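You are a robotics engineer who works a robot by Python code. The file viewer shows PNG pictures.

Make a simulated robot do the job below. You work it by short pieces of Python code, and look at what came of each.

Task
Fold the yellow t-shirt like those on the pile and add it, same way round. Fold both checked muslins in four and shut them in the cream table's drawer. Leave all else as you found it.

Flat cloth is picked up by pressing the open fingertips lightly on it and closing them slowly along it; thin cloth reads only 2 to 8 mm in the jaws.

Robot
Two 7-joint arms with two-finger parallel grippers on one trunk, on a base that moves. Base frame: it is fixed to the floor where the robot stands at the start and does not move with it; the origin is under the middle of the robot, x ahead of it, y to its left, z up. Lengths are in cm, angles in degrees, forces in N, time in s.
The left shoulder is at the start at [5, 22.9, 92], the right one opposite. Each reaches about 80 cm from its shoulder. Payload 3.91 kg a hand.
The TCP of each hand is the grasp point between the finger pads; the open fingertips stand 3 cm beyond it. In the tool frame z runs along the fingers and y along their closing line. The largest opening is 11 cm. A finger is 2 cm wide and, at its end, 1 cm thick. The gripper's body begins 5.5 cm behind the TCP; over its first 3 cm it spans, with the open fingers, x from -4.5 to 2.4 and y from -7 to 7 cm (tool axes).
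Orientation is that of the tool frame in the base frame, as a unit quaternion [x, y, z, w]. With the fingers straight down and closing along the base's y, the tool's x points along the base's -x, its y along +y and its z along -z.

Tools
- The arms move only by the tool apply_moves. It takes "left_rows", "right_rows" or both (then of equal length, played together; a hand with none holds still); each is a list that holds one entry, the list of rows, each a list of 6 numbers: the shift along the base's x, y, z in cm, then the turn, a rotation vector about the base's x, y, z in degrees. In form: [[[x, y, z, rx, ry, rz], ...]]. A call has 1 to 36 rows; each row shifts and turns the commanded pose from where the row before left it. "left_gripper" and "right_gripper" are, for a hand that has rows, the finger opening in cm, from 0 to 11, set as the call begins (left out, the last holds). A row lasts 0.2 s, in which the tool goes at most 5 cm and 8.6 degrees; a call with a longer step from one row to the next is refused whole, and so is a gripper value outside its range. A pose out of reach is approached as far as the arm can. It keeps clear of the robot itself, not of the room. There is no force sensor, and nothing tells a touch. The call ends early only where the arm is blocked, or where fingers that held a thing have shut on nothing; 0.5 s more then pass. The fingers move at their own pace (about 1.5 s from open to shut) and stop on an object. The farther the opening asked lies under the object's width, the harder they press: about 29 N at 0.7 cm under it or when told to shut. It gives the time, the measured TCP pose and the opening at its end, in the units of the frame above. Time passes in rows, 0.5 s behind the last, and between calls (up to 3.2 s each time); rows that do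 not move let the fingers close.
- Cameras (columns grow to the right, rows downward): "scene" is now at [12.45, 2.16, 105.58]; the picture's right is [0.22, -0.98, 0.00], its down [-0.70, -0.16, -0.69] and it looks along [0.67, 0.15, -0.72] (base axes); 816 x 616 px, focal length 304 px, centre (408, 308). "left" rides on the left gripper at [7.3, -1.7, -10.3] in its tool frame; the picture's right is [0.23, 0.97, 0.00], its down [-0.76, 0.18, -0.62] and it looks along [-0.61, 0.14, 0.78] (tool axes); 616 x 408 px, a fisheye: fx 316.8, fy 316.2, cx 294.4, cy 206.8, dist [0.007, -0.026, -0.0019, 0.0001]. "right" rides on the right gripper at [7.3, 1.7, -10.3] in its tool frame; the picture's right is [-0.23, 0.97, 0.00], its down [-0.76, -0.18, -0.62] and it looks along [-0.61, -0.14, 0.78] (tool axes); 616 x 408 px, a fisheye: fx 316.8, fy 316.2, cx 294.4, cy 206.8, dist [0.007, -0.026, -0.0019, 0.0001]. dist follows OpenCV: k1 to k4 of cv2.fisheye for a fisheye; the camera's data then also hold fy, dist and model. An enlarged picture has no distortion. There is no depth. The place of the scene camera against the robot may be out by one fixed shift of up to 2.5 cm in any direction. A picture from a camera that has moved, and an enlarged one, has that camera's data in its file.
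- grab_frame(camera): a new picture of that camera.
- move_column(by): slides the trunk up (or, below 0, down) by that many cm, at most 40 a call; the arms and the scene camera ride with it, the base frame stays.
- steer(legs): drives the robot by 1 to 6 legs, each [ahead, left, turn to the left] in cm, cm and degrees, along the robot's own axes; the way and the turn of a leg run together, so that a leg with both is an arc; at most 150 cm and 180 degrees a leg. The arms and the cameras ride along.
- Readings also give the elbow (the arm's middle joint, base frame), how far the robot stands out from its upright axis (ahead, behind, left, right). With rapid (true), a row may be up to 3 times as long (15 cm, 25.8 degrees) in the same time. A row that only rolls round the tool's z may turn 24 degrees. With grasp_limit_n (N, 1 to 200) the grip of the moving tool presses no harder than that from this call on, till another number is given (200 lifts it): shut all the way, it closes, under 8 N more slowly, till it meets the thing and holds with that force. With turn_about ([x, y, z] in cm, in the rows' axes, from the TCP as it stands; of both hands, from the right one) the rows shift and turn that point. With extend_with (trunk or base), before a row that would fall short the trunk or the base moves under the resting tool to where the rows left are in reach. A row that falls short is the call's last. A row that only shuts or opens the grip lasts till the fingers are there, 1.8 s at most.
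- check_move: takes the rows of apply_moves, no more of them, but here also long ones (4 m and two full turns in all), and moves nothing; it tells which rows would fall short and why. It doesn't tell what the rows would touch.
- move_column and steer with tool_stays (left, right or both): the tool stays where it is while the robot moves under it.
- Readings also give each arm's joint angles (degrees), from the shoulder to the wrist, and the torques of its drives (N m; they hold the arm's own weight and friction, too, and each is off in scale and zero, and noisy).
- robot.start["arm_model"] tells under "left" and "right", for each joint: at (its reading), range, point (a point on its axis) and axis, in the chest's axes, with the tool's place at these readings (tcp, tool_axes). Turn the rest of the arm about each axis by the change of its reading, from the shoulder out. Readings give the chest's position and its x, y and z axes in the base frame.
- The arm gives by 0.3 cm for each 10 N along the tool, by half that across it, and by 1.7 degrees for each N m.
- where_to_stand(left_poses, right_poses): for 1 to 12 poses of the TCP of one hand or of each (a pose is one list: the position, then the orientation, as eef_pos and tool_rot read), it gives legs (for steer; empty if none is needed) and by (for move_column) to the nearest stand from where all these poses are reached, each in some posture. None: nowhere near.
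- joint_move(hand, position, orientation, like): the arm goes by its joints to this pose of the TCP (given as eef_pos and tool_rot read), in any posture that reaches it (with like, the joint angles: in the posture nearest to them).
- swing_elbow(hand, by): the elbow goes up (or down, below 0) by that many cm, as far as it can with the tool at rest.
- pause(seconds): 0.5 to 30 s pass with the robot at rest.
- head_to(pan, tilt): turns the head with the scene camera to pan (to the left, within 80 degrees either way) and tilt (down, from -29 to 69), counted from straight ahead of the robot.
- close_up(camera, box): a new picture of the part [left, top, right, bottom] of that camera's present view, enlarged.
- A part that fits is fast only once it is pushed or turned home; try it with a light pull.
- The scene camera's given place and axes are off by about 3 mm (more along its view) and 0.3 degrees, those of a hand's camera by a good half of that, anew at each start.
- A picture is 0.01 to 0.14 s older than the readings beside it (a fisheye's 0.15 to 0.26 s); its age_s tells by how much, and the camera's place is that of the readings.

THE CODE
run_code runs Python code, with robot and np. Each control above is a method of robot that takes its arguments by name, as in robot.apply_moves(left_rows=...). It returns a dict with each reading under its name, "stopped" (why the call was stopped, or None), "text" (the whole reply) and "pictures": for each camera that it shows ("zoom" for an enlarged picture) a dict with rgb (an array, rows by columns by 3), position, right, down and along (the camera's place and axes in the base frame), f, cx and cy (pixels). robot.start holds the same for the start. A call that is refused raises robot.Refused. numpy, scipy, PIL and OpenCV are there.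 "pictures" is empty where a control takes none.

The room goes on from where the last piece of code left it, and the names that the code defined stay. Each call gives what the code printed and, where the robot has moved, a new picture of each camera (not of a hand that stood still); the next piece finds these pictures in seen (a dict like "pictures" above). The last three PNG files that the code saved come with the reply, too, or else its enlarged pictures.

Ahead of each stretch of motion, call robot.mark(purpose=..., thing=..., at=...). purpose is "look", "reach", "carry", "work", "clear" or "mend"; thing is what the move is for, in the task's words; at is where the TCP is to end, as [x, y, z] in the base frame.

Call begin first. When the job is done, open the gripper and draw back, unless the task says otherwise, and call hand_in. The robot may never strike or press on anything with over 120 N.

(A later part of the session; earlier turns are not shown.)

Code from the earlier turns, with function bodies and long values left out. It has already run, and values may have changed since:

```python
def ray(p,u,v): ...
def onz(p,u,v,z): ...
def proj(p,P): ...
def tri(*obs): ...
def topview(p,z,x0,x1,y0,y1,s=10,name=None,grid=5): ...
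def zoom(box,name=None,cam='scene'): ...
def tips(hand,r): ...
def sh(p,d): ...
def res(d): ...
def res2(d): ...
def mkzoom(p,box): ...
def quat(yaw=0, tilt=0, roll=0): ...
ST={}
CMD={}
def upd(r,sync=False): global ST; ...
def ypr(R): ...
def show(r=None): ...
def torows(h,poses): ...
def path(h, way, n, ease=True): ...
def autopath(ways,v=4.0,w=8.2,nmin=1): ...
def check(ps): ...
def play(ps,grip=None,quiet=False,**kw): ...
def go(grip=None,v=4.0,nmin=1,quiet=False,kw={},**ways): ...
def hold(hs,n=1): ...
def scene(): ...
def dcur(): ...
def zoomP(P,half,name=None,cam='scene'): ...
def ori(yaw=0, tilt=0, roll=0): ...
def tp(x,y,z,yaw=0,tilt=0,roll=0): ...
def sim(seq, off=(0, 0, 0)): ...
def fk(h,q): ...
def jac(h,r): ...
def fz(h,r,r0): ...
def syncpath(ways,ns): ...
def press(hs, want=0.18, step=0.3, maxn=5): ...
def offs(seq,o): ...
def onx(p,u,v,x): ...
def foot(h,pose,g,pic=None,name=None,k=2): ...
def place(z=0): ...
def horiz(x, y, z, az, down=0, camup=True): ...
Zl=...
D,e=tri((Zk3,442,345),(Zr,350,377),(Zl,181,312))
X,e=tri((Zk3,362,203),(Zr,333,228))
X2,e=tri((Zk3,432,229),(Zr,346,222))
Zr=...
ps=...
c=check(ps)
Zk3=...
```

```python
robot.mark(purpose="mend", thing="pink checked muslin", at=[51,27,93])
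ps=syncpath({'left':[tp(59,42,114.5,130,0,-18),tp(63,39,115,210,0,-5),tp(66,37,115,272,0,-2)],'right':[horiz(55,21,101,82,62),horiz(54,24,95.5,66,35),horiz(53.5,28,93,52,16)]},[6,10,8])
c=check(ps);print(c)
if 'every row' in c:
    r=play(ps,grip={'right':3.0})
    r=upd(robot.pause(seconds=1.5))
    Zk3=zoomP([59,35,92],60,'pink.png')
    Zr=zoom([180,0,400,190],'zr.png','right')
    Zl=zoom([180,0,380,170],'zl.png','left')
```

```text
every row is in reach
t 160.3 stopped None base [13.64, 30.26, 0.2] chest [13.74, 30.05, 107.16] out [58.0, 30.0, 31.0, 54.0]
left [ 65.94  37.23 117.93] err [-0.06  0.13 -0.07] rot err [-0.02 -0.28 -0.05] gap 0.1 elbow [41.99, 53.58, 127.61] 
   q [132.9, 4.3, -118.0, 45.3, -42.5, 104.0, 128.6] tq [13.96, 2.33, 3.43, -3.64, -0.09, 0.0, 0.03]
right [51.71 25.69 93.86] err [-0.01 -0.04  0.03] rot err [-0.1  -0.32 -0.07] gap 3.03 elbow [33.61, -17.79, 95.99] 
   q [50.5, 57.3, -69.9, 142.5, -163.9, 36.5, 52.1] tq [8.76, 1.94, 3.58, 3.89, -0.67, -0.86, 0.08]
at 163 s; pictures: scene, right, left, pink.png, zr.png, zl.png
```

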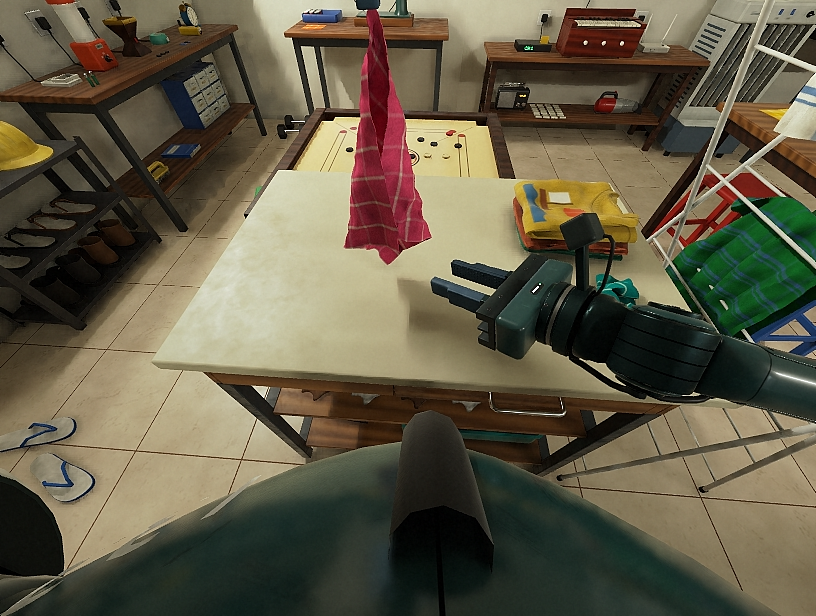

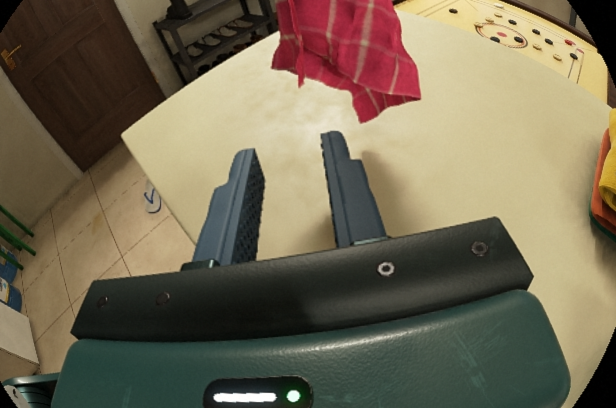

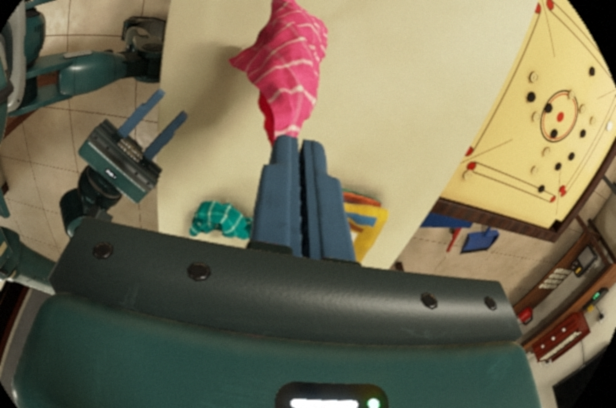

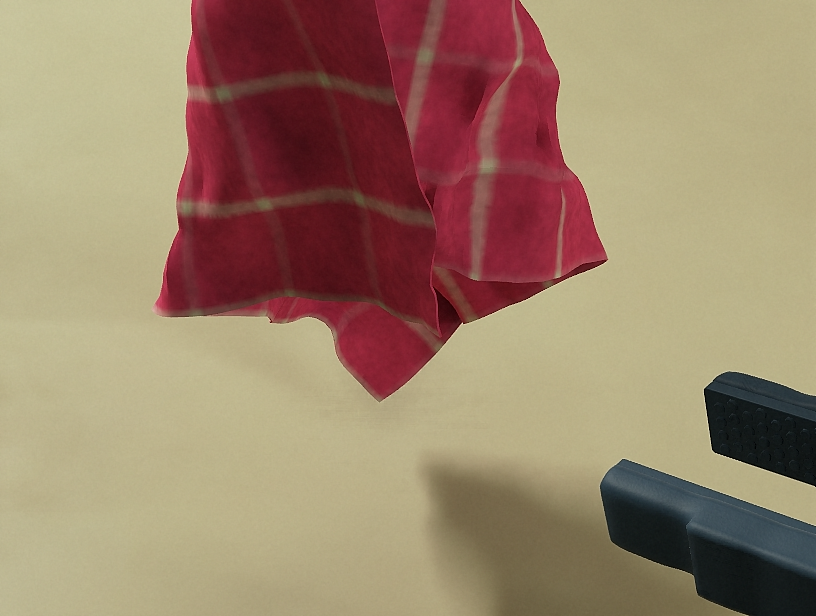

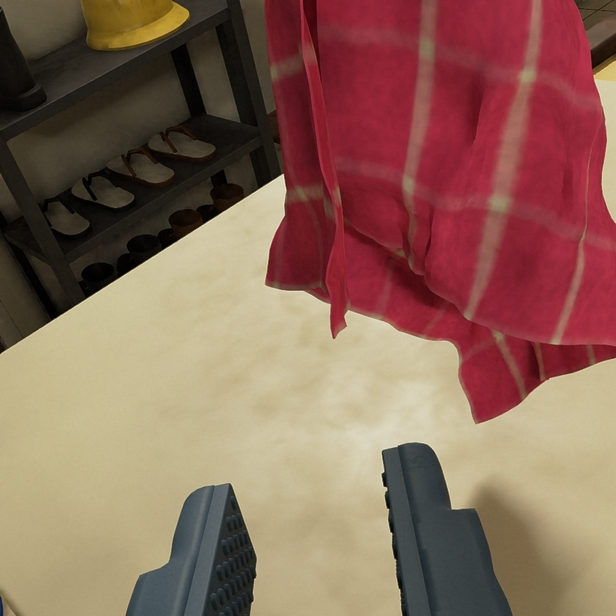

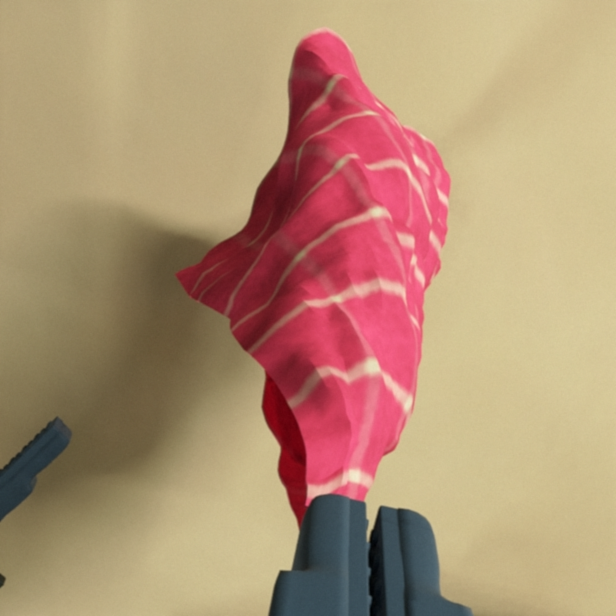

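```python
D,e=tri((Zk3,441,337),(Zr,334,338),(Zl,176,273));print(D,e,tri((Zk3,441,337),(Zr,334,338)))
Hm,e=tri((Zk3,378,303),(Zr,330,295));print('hem',Hm,e)
print('x1',tri((Zk3,360,198),(Zr,328,212)))
tt=tips('right',ST);print([proj(Zk3,t).round() for t in tt]);print([proj(Zr,t).round() for t in tt])
d=np.array([np.cos(np.radians(52)),np.sin(np.radians(52)),0])
T1=D+3.2*d+[0,0,0.45]
ps=autopath({'right':[horiz(*(D-1.5*d+[0,0,1.6]),52,16),horiz(*T1,52,16)]},v=2.0)
c=check(ps);print(c)
if 'every row' in c:
    robot.mark(purpose="reach", thing="pink checked muslin", at=[float(a) for a in ps['right'][-1][0]])
    r=play(ps,grip={'right':2.4})
    Zr0=zoom([180,20,400,240],'zr0.png','right')
    Zk3=zoomP([59,35,92],60,'pink.png')
    Zl=zoom([160,0,340,170],'zl.png','left')
```

```text
[58.75 34.15 91.41] [0.07, 0.22, 0.16] (array([59.01, 34.23, 91.22]), [0.1, 0.1])
hem [60.53 36.16 91.09] [0.16, 0.16]
x1 (array([61.67, 36.67, 93.4 ]), [0.17, 0.17])
[array([707., 376.]), array([732., 356.]), array([740., 422.]), array([716., 443.]), array([629., 443.]), array([601., 466.]), array([614., 533.]), array([641., 509.])]
[array([383., 443.]), array([433., 433.]), array([445., 518.]), array([399., 527.]), array([238., 475.]), array([192., 485.]), array([222., 562.]), array([265., 554.])]
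every row is in reach
t 164.7 stopped None base [13.64, 30.26, 0.2] chest [13.75, 30.07, 107.06] out [58.0, 30.0, 31.0, 45.0]
left [ 65.92  37.22 117.94] err [-0.08  0.12 -0.06] rot err [-0.02 -0.28 -0.05] gap 0.1 elbow [42.01, 53.59, 127.51] 
   q [132.9, 4.2, -117.9, 45.1, -42.5, 104.1, 128.4] tq [14.07, 2.17, 3.17, -3.76, -0.03, -0.03, 0.1]
right [58.84 34.36 92.7 ] err [-0.1  -0.04  0.02] rot err [-0.13 -0.06  0.01] gap 2.41 elbow [40.31, -8.3, 90.7] 
   q [50.9, 33.5, -67.0, 122.7, -159.3, 41.3, 41.3] tq [9.89, 0.32, 4.44, 4.66, -0.59, -0.86, 0.1]
at 166 s; pictures: scene, right, zr0.png, pink.png, zl.png
```

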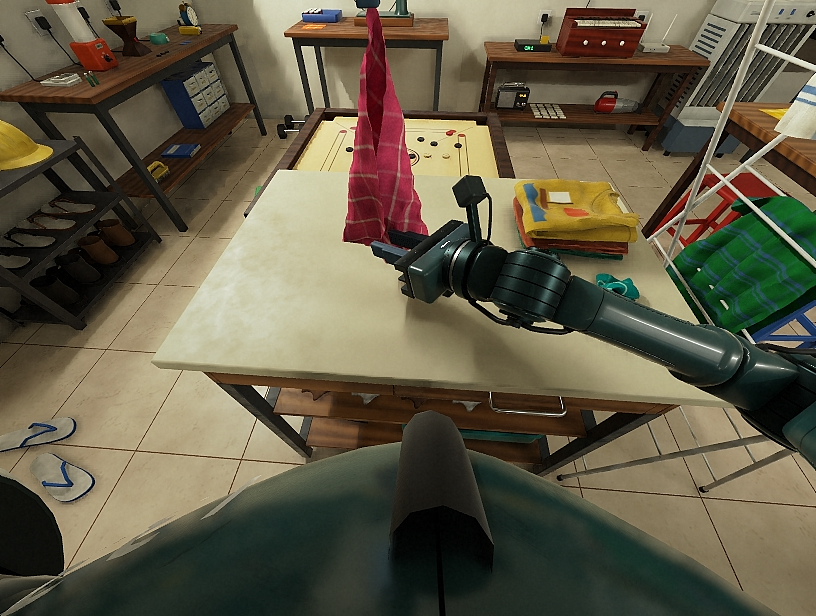

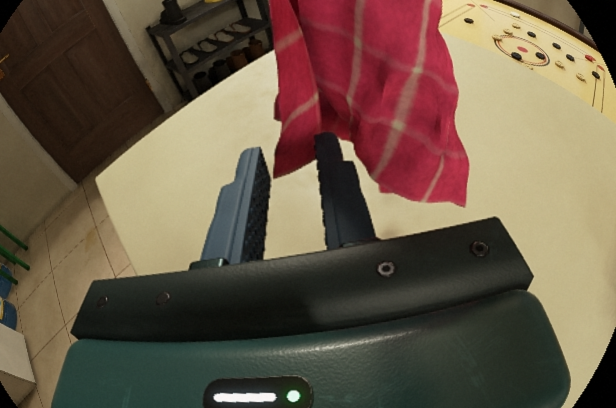

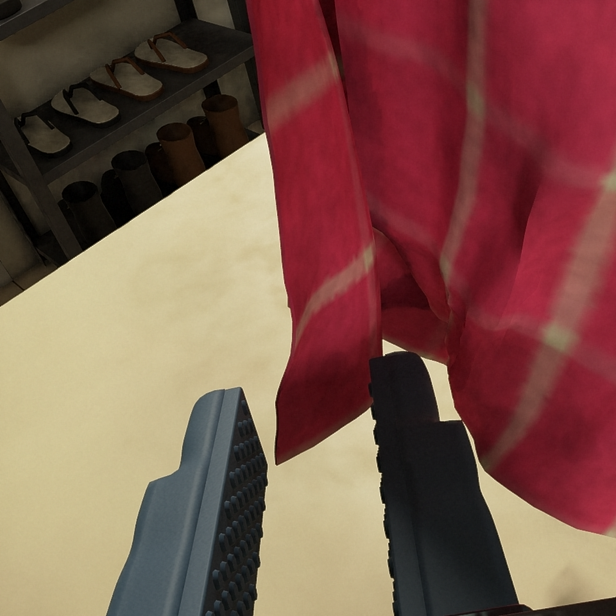

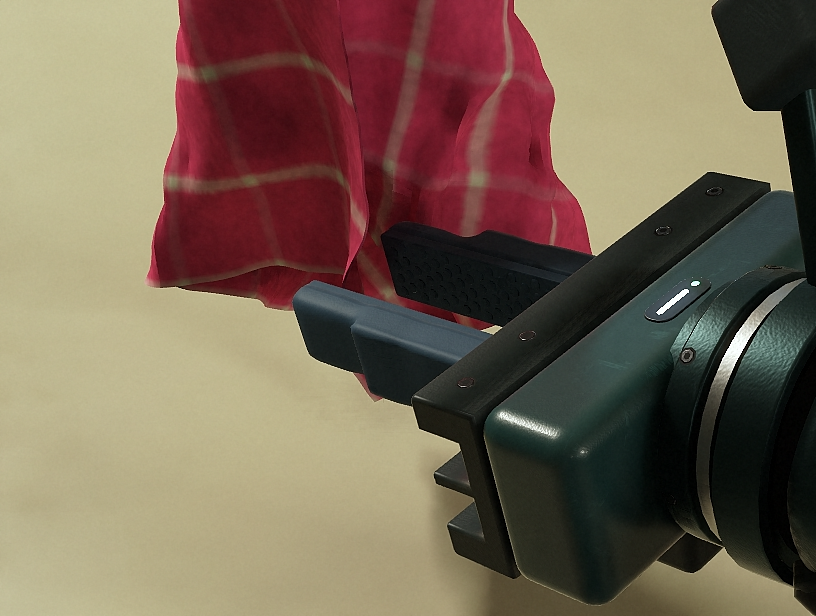

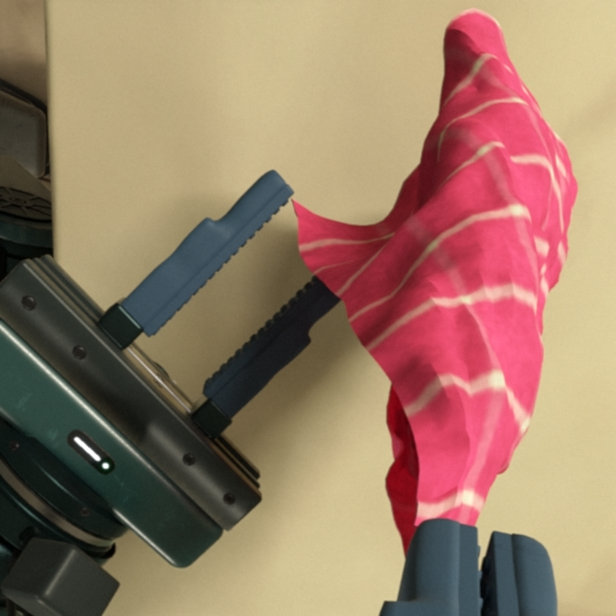

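```python
r=play(hold(['right'],2),grip={'right':4.8},quiet=True)
Zr0=zoom([180,20,400,240],'zr0.png','right')
Zk3=zoomP([59,35,92],60,'pink.png')
Zl=zoom([160,0,340,170],'zl.png','left')
```

```text
at 167 s; pictures: scene, right, zr0.png, pink.png, zl.png
```

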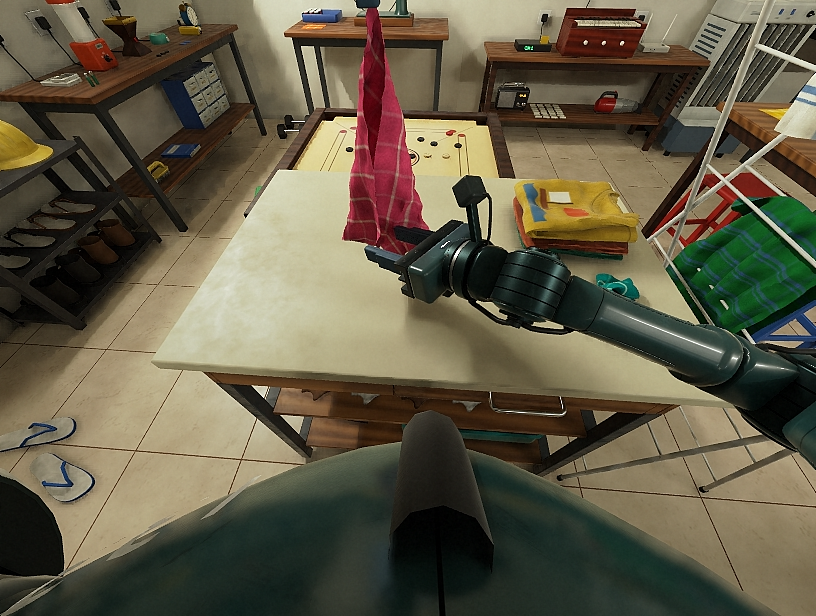

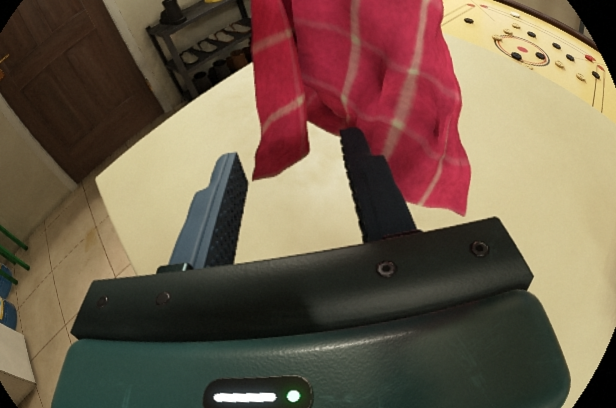

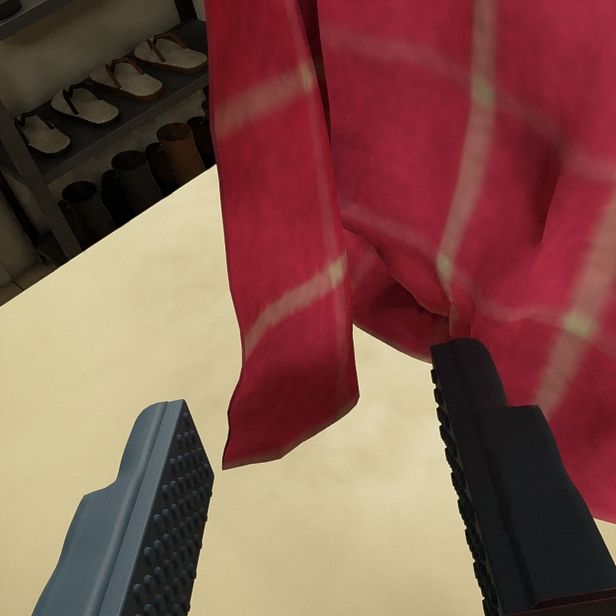

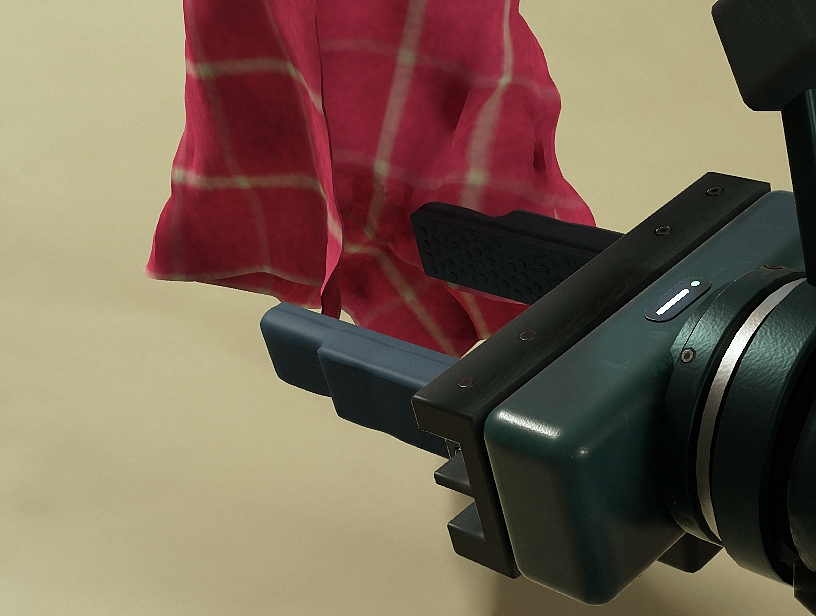

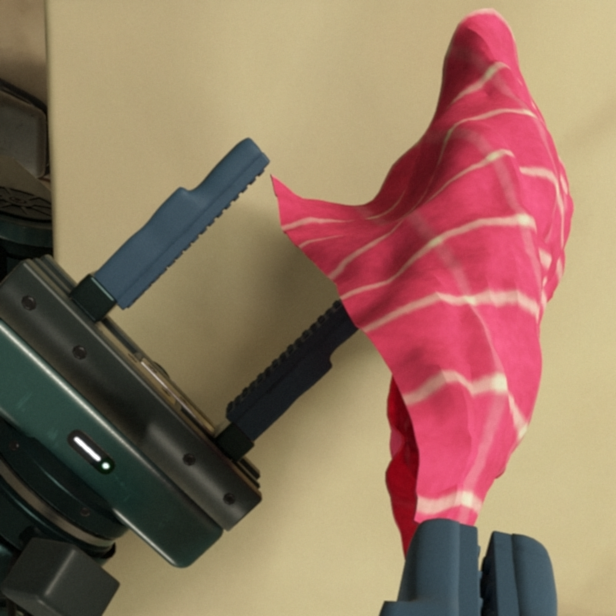

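```python
D,e=tri((Zr0,223,469),(Zl,271,176));print('D',D,e,proj(Zk3,D))
X,e=tri((Zr0,338,272),(Zk3,322,184));print('x1',X,e)
E1,e=tri((Zr0,245,345),(Zl,282,228));print('edge1',E1,e,proj(Zk3,E1))
Hm,e=tri((Zr0,357,401),(Zk3,322,285));print('hem',Hm,e)
print('other',tri((Zr0,577,323),(Zk3,475,183)),tri((Zr0,444,267),(Zk3,372,235)))
P,R=CMD['right'];M=R.as_matrix()
for n_,q in [('D',D),('x1',X),('e1',E1),('hem',Hm)]: print(n_,M.T@(q-P))
```

```text
D [58.33 37.59 91.36] [0.17, 0.17] [315.72 342.64]
x1 [62.67 37.86 93.35] [0.01, 0.01]
edge1 [59.39 36.69 94.4 ] [0.22, 0.22] [345.36 228.85]
hem [62.51 38.08 89.76] [0.1, 0.1]
other (array([65.07, 33.82, 92.04]), [0.15, 0.15]) (array([64.43, 36.99, 91.47]), [0.97, 0.97])
D [-0.68 -2.45  2.42]
x1 [2.03 0.8  4.65]
e1 [ 2.23 -1.06  1.53]
hem [-1.4   0.54  5.71]
at 167 s; pictures: none, as the robot has not moved
```

```python
ps=autopath({'right':[horiz(60.0,37.7,91.8,44,16),horiz(61.2,38.7,91.5,35,16)]},v=1.2)
c=check(ps);print(c)
if 'every row' in c:
    r=play(ps)
    Zr0=zoom([180,20,400,240],'zr0.png','right')
    Zk3=zoomP([59,37,92],60,'pink.png')
    Zl=zoom([160,0,340,170],'zl.png','left')
```

```text
right hand would fall short: row 2, 3, 4 (row 2: joint 5 at its end (1 is at the shoulder); short by 0.4 cm and 2.0 degrees; another posture of the arm reaches the last pose; with extend_with the robot looks for a place from which the rows are in reach)
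at 167 s; pictures: scene
```

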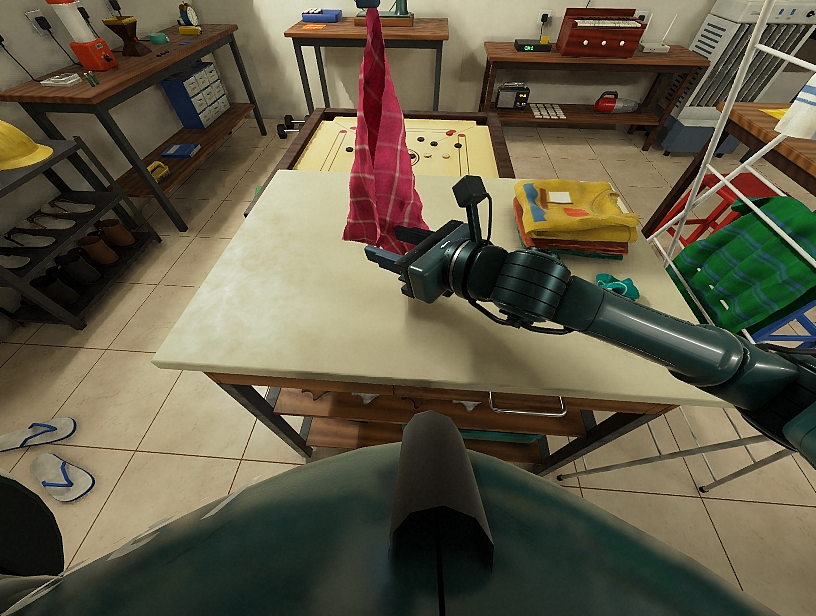

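```python
for az,dn in [(35,26),(38,26),(35,34),(42,24)]:
    ps=autopath({'right':[horiz(60.0,37.7,91.7,(52+az)/2,(16+dn)/2+2),horiz(61.1,38.7,91.2,az,dn)]},v=1.2)
    c=check(ps);print(az,dn,c[:120])
    if 'every row' in c: break
if 'every row' in c:
    r=play(ps)
    Zr0=zoom([180,20,400,240],'zr0.png','right')
    Zk3=zoomP([59,37,92],60,'pink.png')
    Zl=zoom([160,0,340,170],'zl.png','left')
```

```text
35 26 right hand would fall short: row 3, 4 (row 3: joint 5 at its end (1 is at the shoulder); short by 0.6 cm and 4.0 degrees
38 26 every row is in reach
t 168.5 stopped None base [13.64, 30.26, 0.2] chest [13.74, 30.04, 107.16] out [58.0, 30.0, 31.0, 39.0]
left [ 65.92  37.2  117.94] err [-0.08  0.1  -0.06] rot err [-0.02 -0.28 -0.21] gap 0.1 elbow [42.01, 53.6, 127.61] 
   q [132.9, 4.2, -118.0, 45.3, -42.5, 104.0, 128.5] tq [14.5, 2.55, 3.07, -3.52, -0.05, -0.1, 0.16]
right [58.92 36.95 92.54] err [-0.06 -0.09  0.02] rot err [-0.2  -0.26 -0.35] gap 4.83 elbow [46.4, -3.32, 97.4] 
   q [70.1, 23.7, -83.8, 121.2, -163.7, 65.6, 67.2] tq [11.9, 0.23, 4.78, 2.79, -0.89, -0.62, 0.09]
at 169 s; pictures: scene, right, zr0.png, pink.png, zl.png
```

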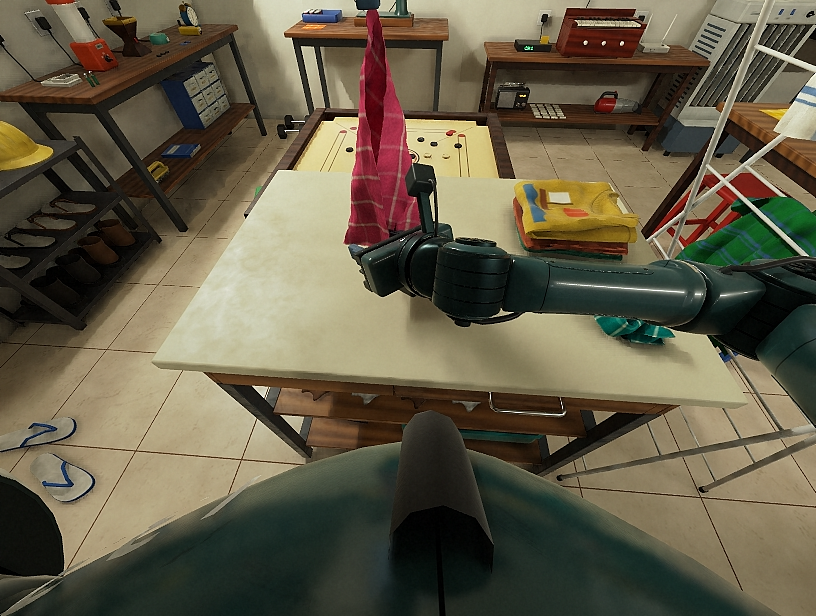

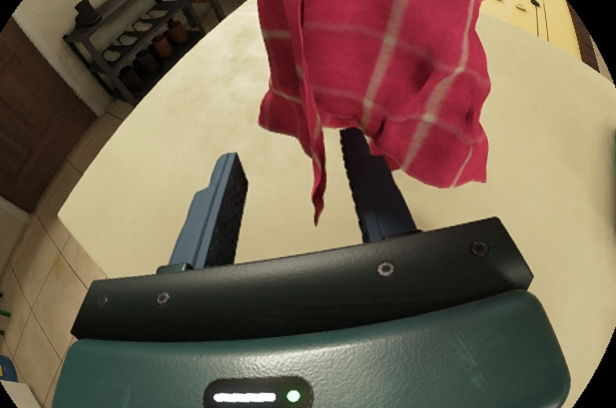

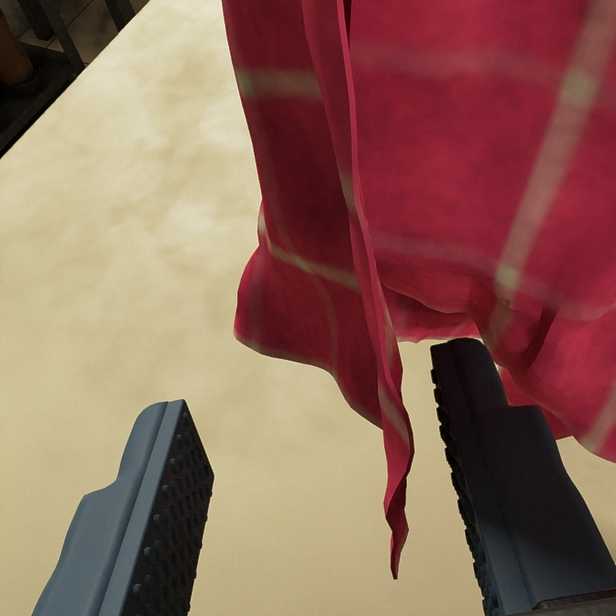

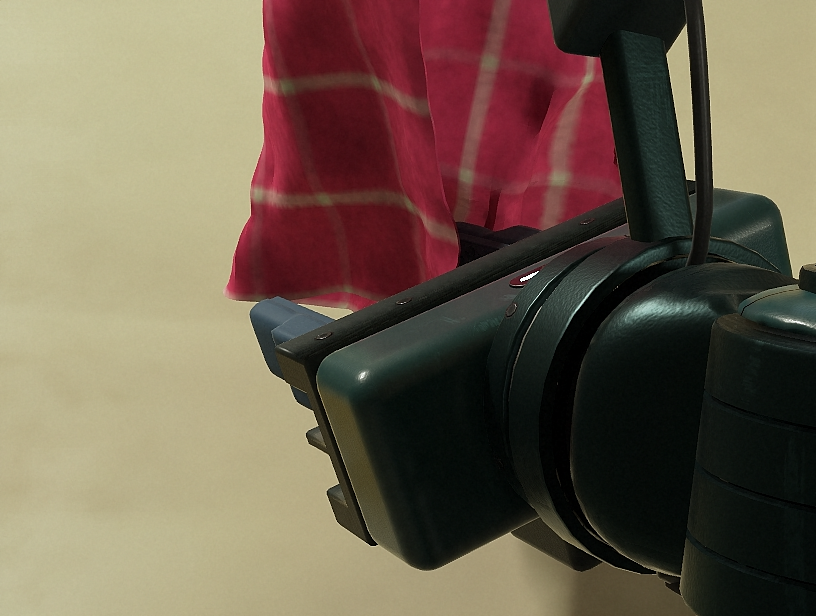

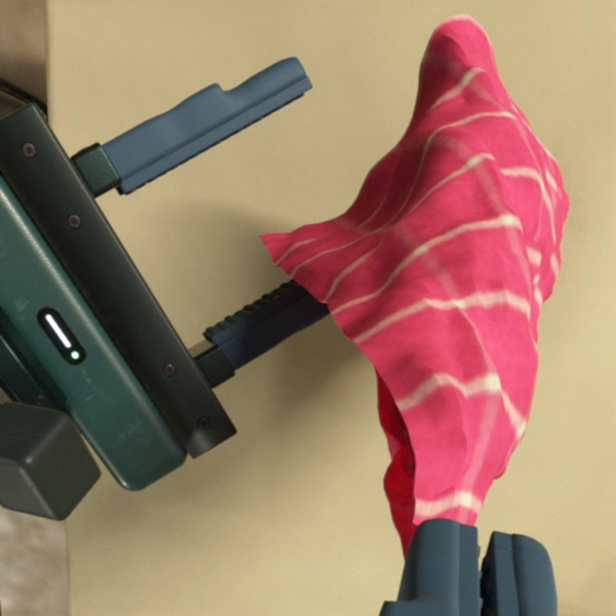

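```python
P,R=CMD['right'];M=R.as_matrix()
r=play({'right':[(P+M[:,1]*0.25*min(i,3),R) for i in range(1,7)]},grip={'right':0},grasp_limit_n=25)
Zr0=zoom([180,20,400,240],'zr0.png','right')
Zl=zoom([160,0,340,170],'zl.png','left')
```

```text
t 170.5 stopped None base [13.64, 30.26, 0.2] chest [13.74, 30.06, 107.18] out [58.0, 30.0, 31.0, 40.0]
left [ 65.92  37.23 117.94] err [-0.08  0.13 -0.06] rot err [-0.02 -0.28 -0.05] gap 0.1 elbow [42.01, 53.6, 127.61] 
   q [132.9, 4.3, -118.0, 45.4, -42.5, 104.0, 128.5] tq [14.24, 1.63, 3.24, -3.55, -0.04, 0.0, 0.07]
right [59.37 36.4  92.53] err [-0.07 -0.05  0.01] rot err [-0.2  -0.16 -0.18] gap 0.17 elbow [46.21, -3.89, 97.51] 
   q [70.0, 24.9, -83.3, 121.1, -162.8, 64.3, 66.3] tq [12.14, -0.35, 5.16, 3.08, -0.88, -0.63, 0.06]
at 171 s; pictures: scene, right, zr0.png, zl.png
```

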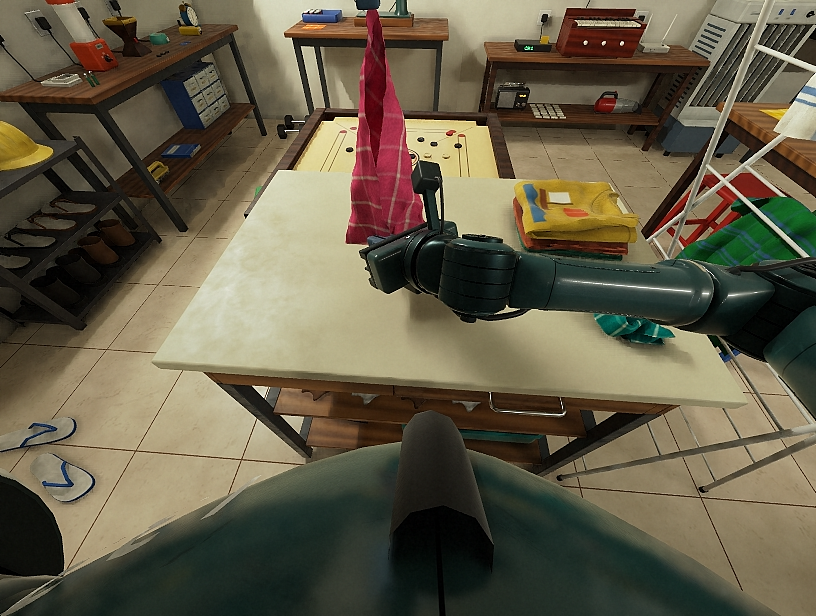

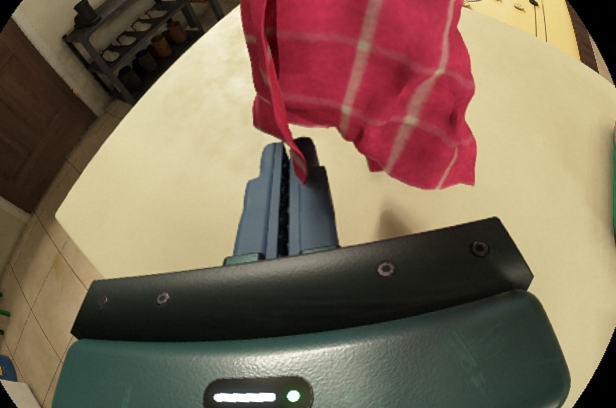

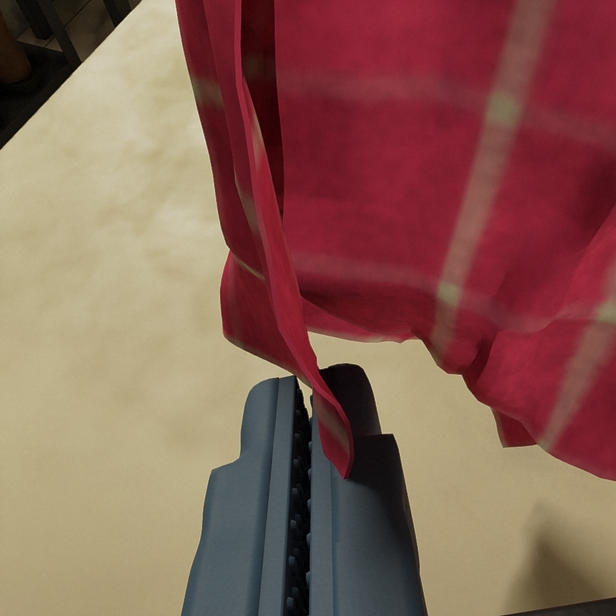

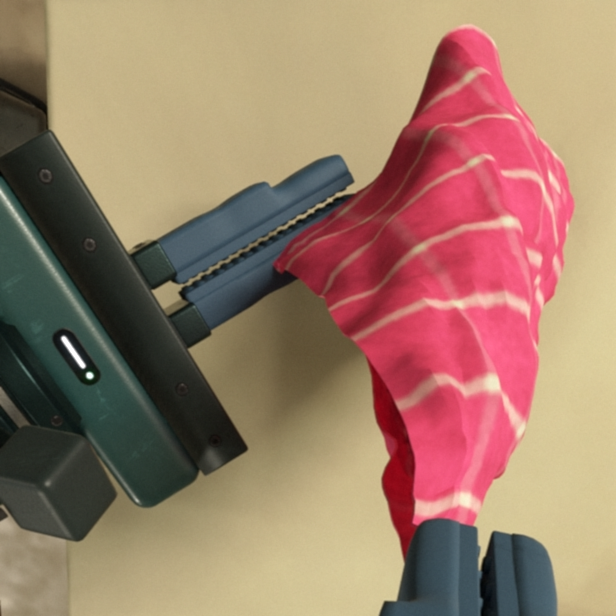

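```python
robot.mark(purpose="work", thing="pink checked muslin", at=[56,33,110])
full={'left':[tp(63,41,115,212,0,-5),tp(59,43.5,113,150,0,-20),tp(56,44.5,109,90,0,-35)],'right':[horiz(60,31.5,96.5,56,44),horiz(57.5,25,102.5,76,66),horiz(56,21.8,109,90,82)]}
ps=syncpath(full,[8,8,9])
c=check(ps);print(c)
if 'every row' in c:
    r=play({h:p_[:9] for h,p_ in ps.items()})
    Zk3=zoomP([60,35,98],120,'pink.png')
```

```text
every row is in reach
t 173.2 stopped None base [13.64, 30.26, 0.2] chest [13.73, 30.07, 107.21] out [57.0, 30.0, 39.0, 47.0]
left [ 62.47  41.79 117.9 ] err [-0.07  0.07 -0.03] rot err [ 0.15 -0.05  0.07] gap 0.1 elbow [40.6, 62.51, 126.89] 
   q [132.9, 21.2, -106.3, 65.8, -49.5, 101.5, 69.4] tq [13.82, 0.03, 4.49, -2.91, 0.04, -0.13, 0.12]
right [58.62 28.85 99.5 ] err [-0.03 -0.05  0.11] rot err [-0.36 -0.18  0.08] gap 0.17 elbow [44.22, -10.8, 108.21] 
   q [91.5, 39.2, -79.6, 117.5, -100.5, 59.6, 23.6] tq [12.22, -0.6, 5.28, 1.19, -0.5, -0.83, 0.06]
at 175 s; pictures: scene, right, left, pink.png
```

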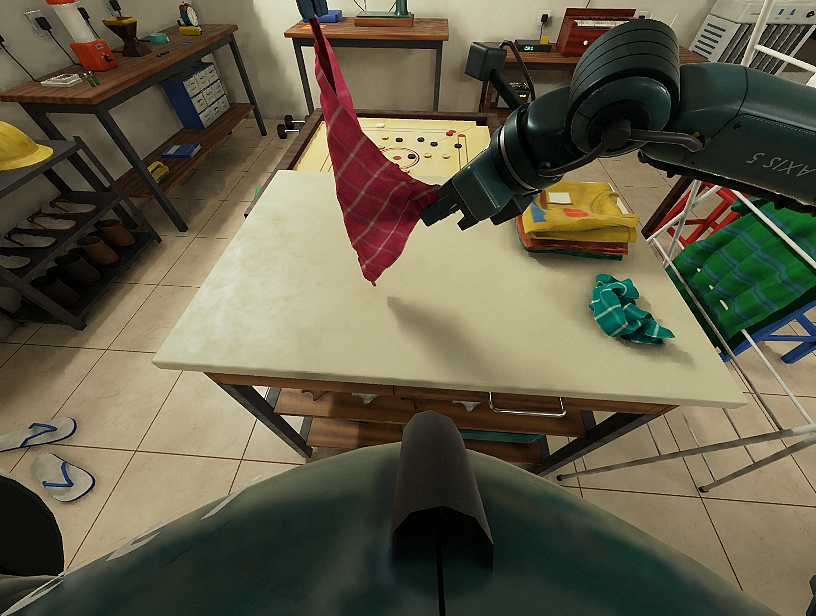

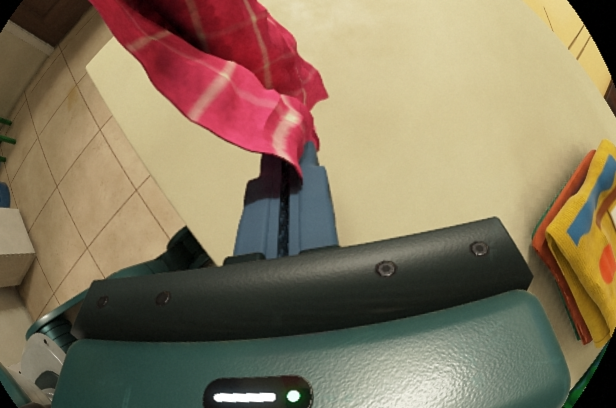

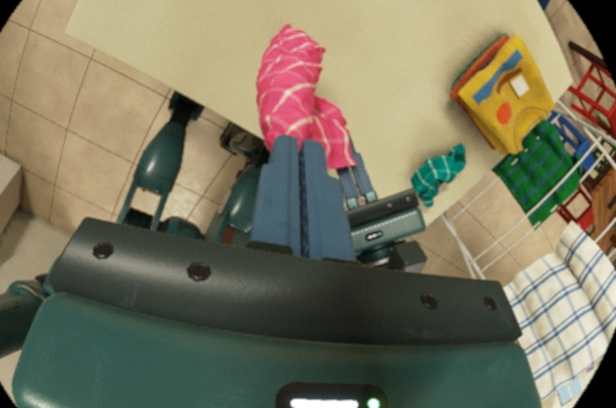

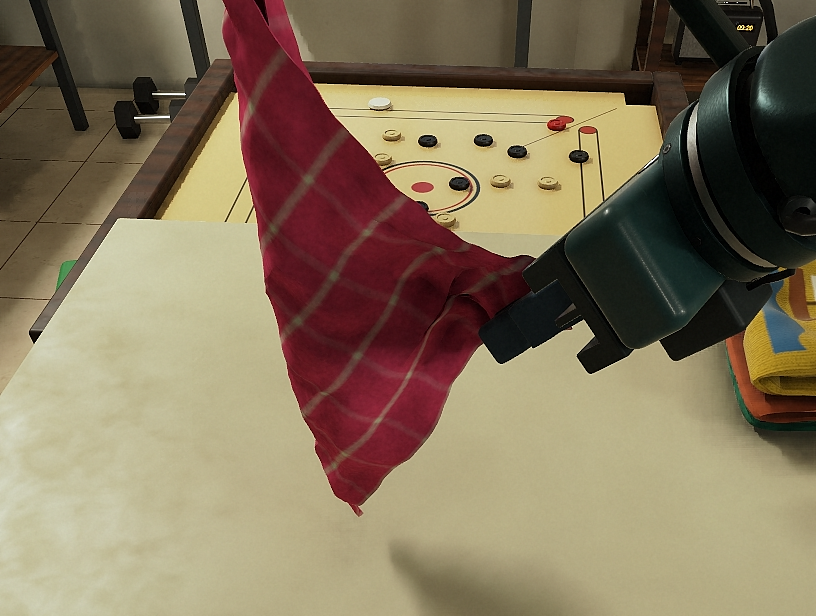

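```python
r=play({h:p_[9:] for h,p_ in ps.items()})
Zk3=zoomP([56,33,96],150,'pink.png')
```

```text
t 178.9 stopped None base [13.64, 30.26, 0.2] chest [13.71, 30.07, 107.22] out [48.0, 30.0, 53.0, 43.0]
left [ 55.9   46.28 111.42] err [-0.1   0.06 -0.04] rot err [-0.38 -0.2  -0.11] gap 0.1 elbow [36.7, 77.09, 114.79] 
   q [111.8, 54.2, -82.1, 99.8, -49.9, 84.4, -36.9] tq [10.48, -0.22, 5.79, -1.6, -0.19, 0.06, -0.01]
right [ 55.9   21.4  112.02] err [-0.1   0.02  0.05] rot err [ 0.11 -0.02  0.24] gap 0.17 elbow [44.4, -6.3, 118.7] 
   q [113.4, 29.5, -77.6, 91.5, -64.4, 104.7, -20.2] tq [12.81, 0.31, 4.21, -0.9, -0.33, 0.32, -0.05]
at 180 s; pictures: scene, right, left, pink.png
```

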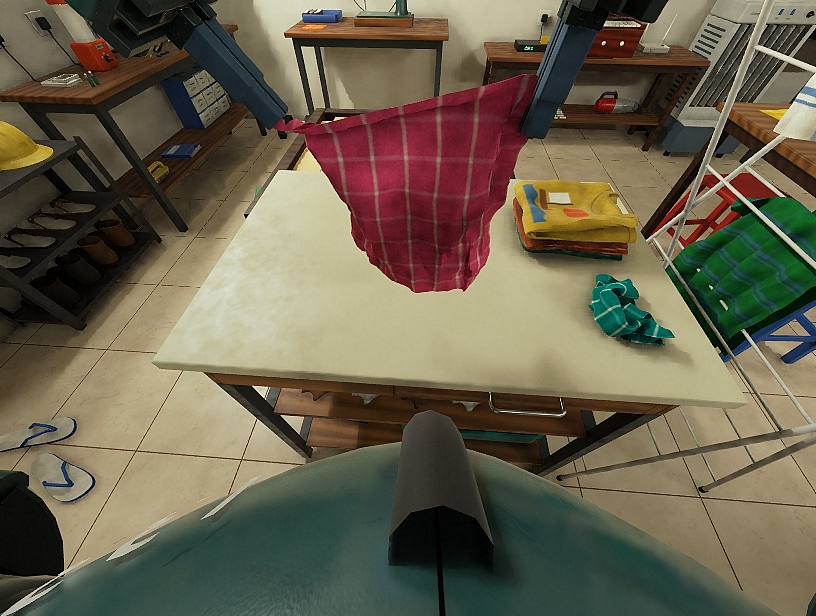

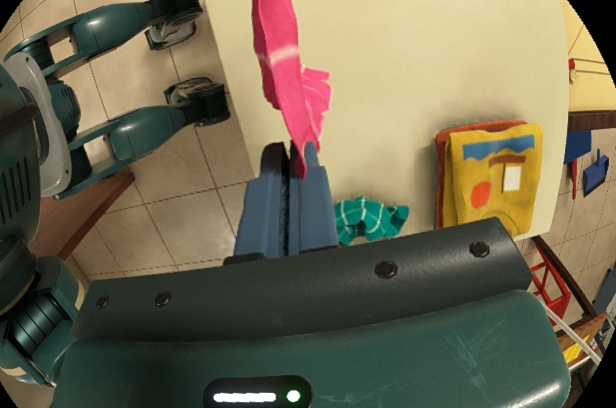

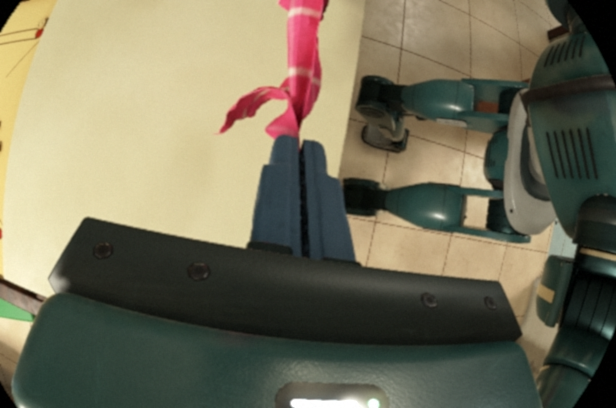

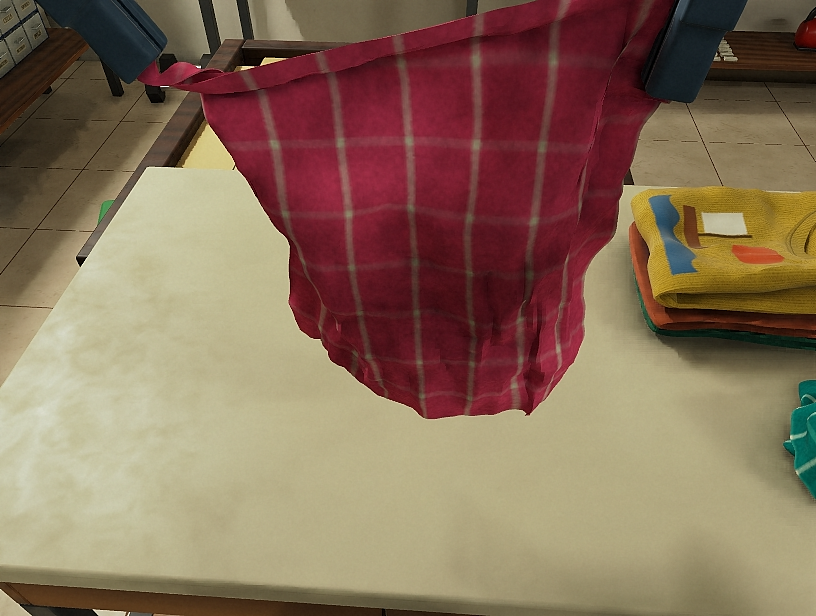

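```python
ps=syncpath({'left':[tp(56,44.6,108.5,180,0,-22),tp(56,44.8,108,268,0,-25)],'right':[horiz(56,21.8,107,90,76),horiz(56,22,105.8,90,70)]},[11,11])
c=check(ps);print(c)
if 'every row' in c:
    r=play(ps)
    Zk3=zoomP([56,33,96],150,'pink.png')
```

```text
every row is in reach
t 184.8 stopped None base [13.64, 30.26, 0.2] chest [13.72, 30.05, 107.16] out [48.0, 30.0, 52.0, 47.0]
left [ 55.94  46.13 110.66] err [-0.06  0.06 -0.06] rot err [-0.32 -0.01  0.18] gap 0.1 elbow [34.31, 74.61, 122.9] 
   q [137.0, 47.4, -114.3, 99.1, -41.0, 78.8, 134.4] tq [10.93, -1.8, 4.99, -2.94, -0.21, 0.05, 0.14]
right [ 55.91  20.99 108.63] err [-0.09  0.02  0.01] rot err [ 0.12 -0.27  0.12] gap 0.17 elbow [43.5, -10.2, 114.61] 
   q [105.7, 37.9, -74.4, 99.8, -64.9, 93.3, -21.2] tq [12.3, 0.95, 4.65, -0.36, -0.12, -0.07, 0.05]
at 185 s; pictures: scene, right, left, pink.png
```

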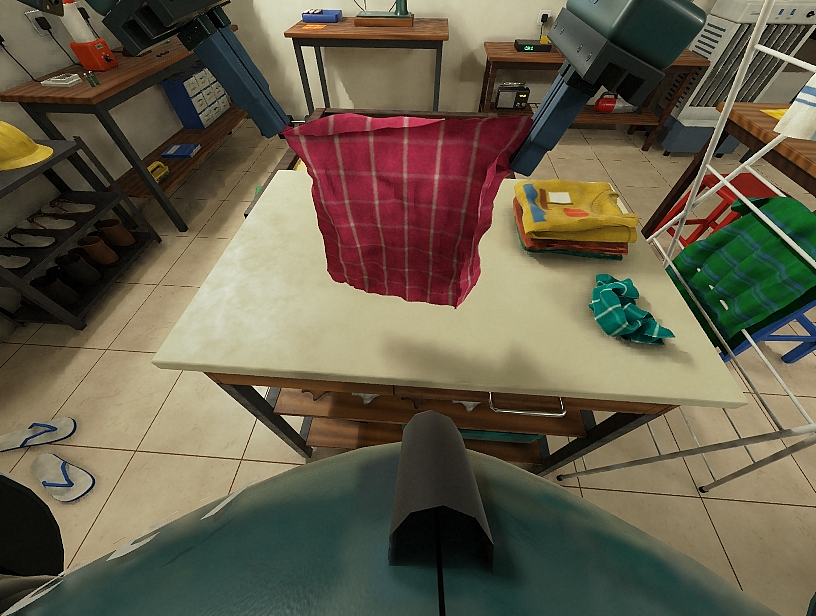

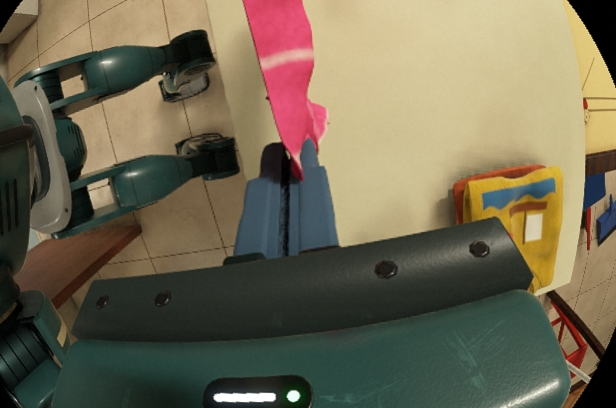

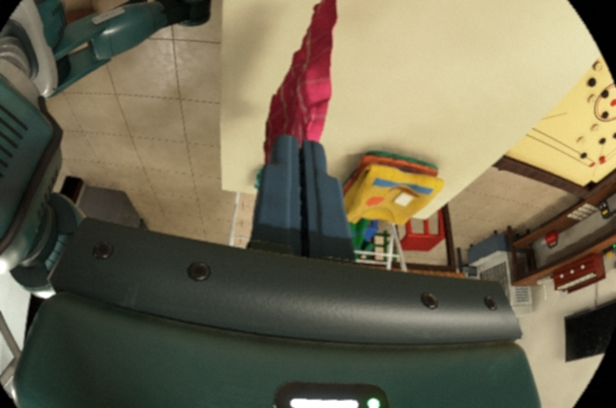

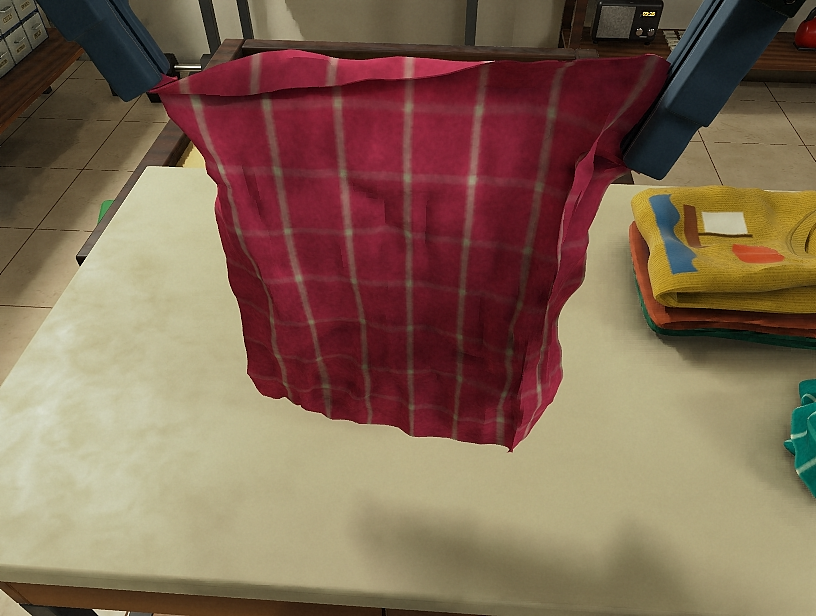

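```python
robot.mark(purpose="work", thing="pink checked muslin", at=[73,34,84])
L=[tp(49,44.9,104.5,270,0,-25),tp(52.5,45,100,270,0,-25),tp(60,45,92,270,0,-22),tp(68,45,85,270,-5,-18),tp(74.3,45,81.5,270,-8,-15)]
Rr=[tp(49,22,102.3,-90,0,20),tp(52.3,22,97.8,-90,0,20),tp(59,22,90.2,-90,0,18),tp(66.3,22.1,83.6,-90,-5,15),tp(72.0,22.2,80.6,-90,-10,12)]
ps=syncpath({'left':L,'right':Rr},[4,3,4,4,4])
c=check(ps);print(c)
if 'every row' in c:
    r=play(ps)
    Zk3=zoomP([61,33,79],105,'pink.png')
    topview(Zk3,77.9,42,82,14,54,s=20,name='top.png',grid=2);
```

```text
every row is in reach
t 189.5 stopped None base [13.63, 30.26, 0.2] chest [13.73, 30.04, 107.22] out [68.0, 30.0, 36.0, 33.0]
left [74.67 45.8  84.31] err [-0.05  0.03 -0.06] rot err [-0.09  0.07 -0.26] gap 0.1 elbow [49.1, 58.79, 108.59] 
   q [94.4, 13.7, -119.7, 37.7, -47.0, 79.9, 104.7] tq [17.77, 1.39, 2.8, -2.63, -0.23, 0.18, 0.08]
right [72.42 21.56 83.47] err [-0.1  -0.03 -0.02] rot err [ 0.01 -0.16  0.32] gap 0.17 elbow [49.51, 3.2, 104.0] 
   q [83.8, 11.3, -88.1, 43.7, -79.3, 88.3, -59.5] tq [17.17, 1.4, 2.67, 1.58, -0.14, -0.09, 0.09]
at 190 s; pictures: scene, right, left, pink.png, top.png
```

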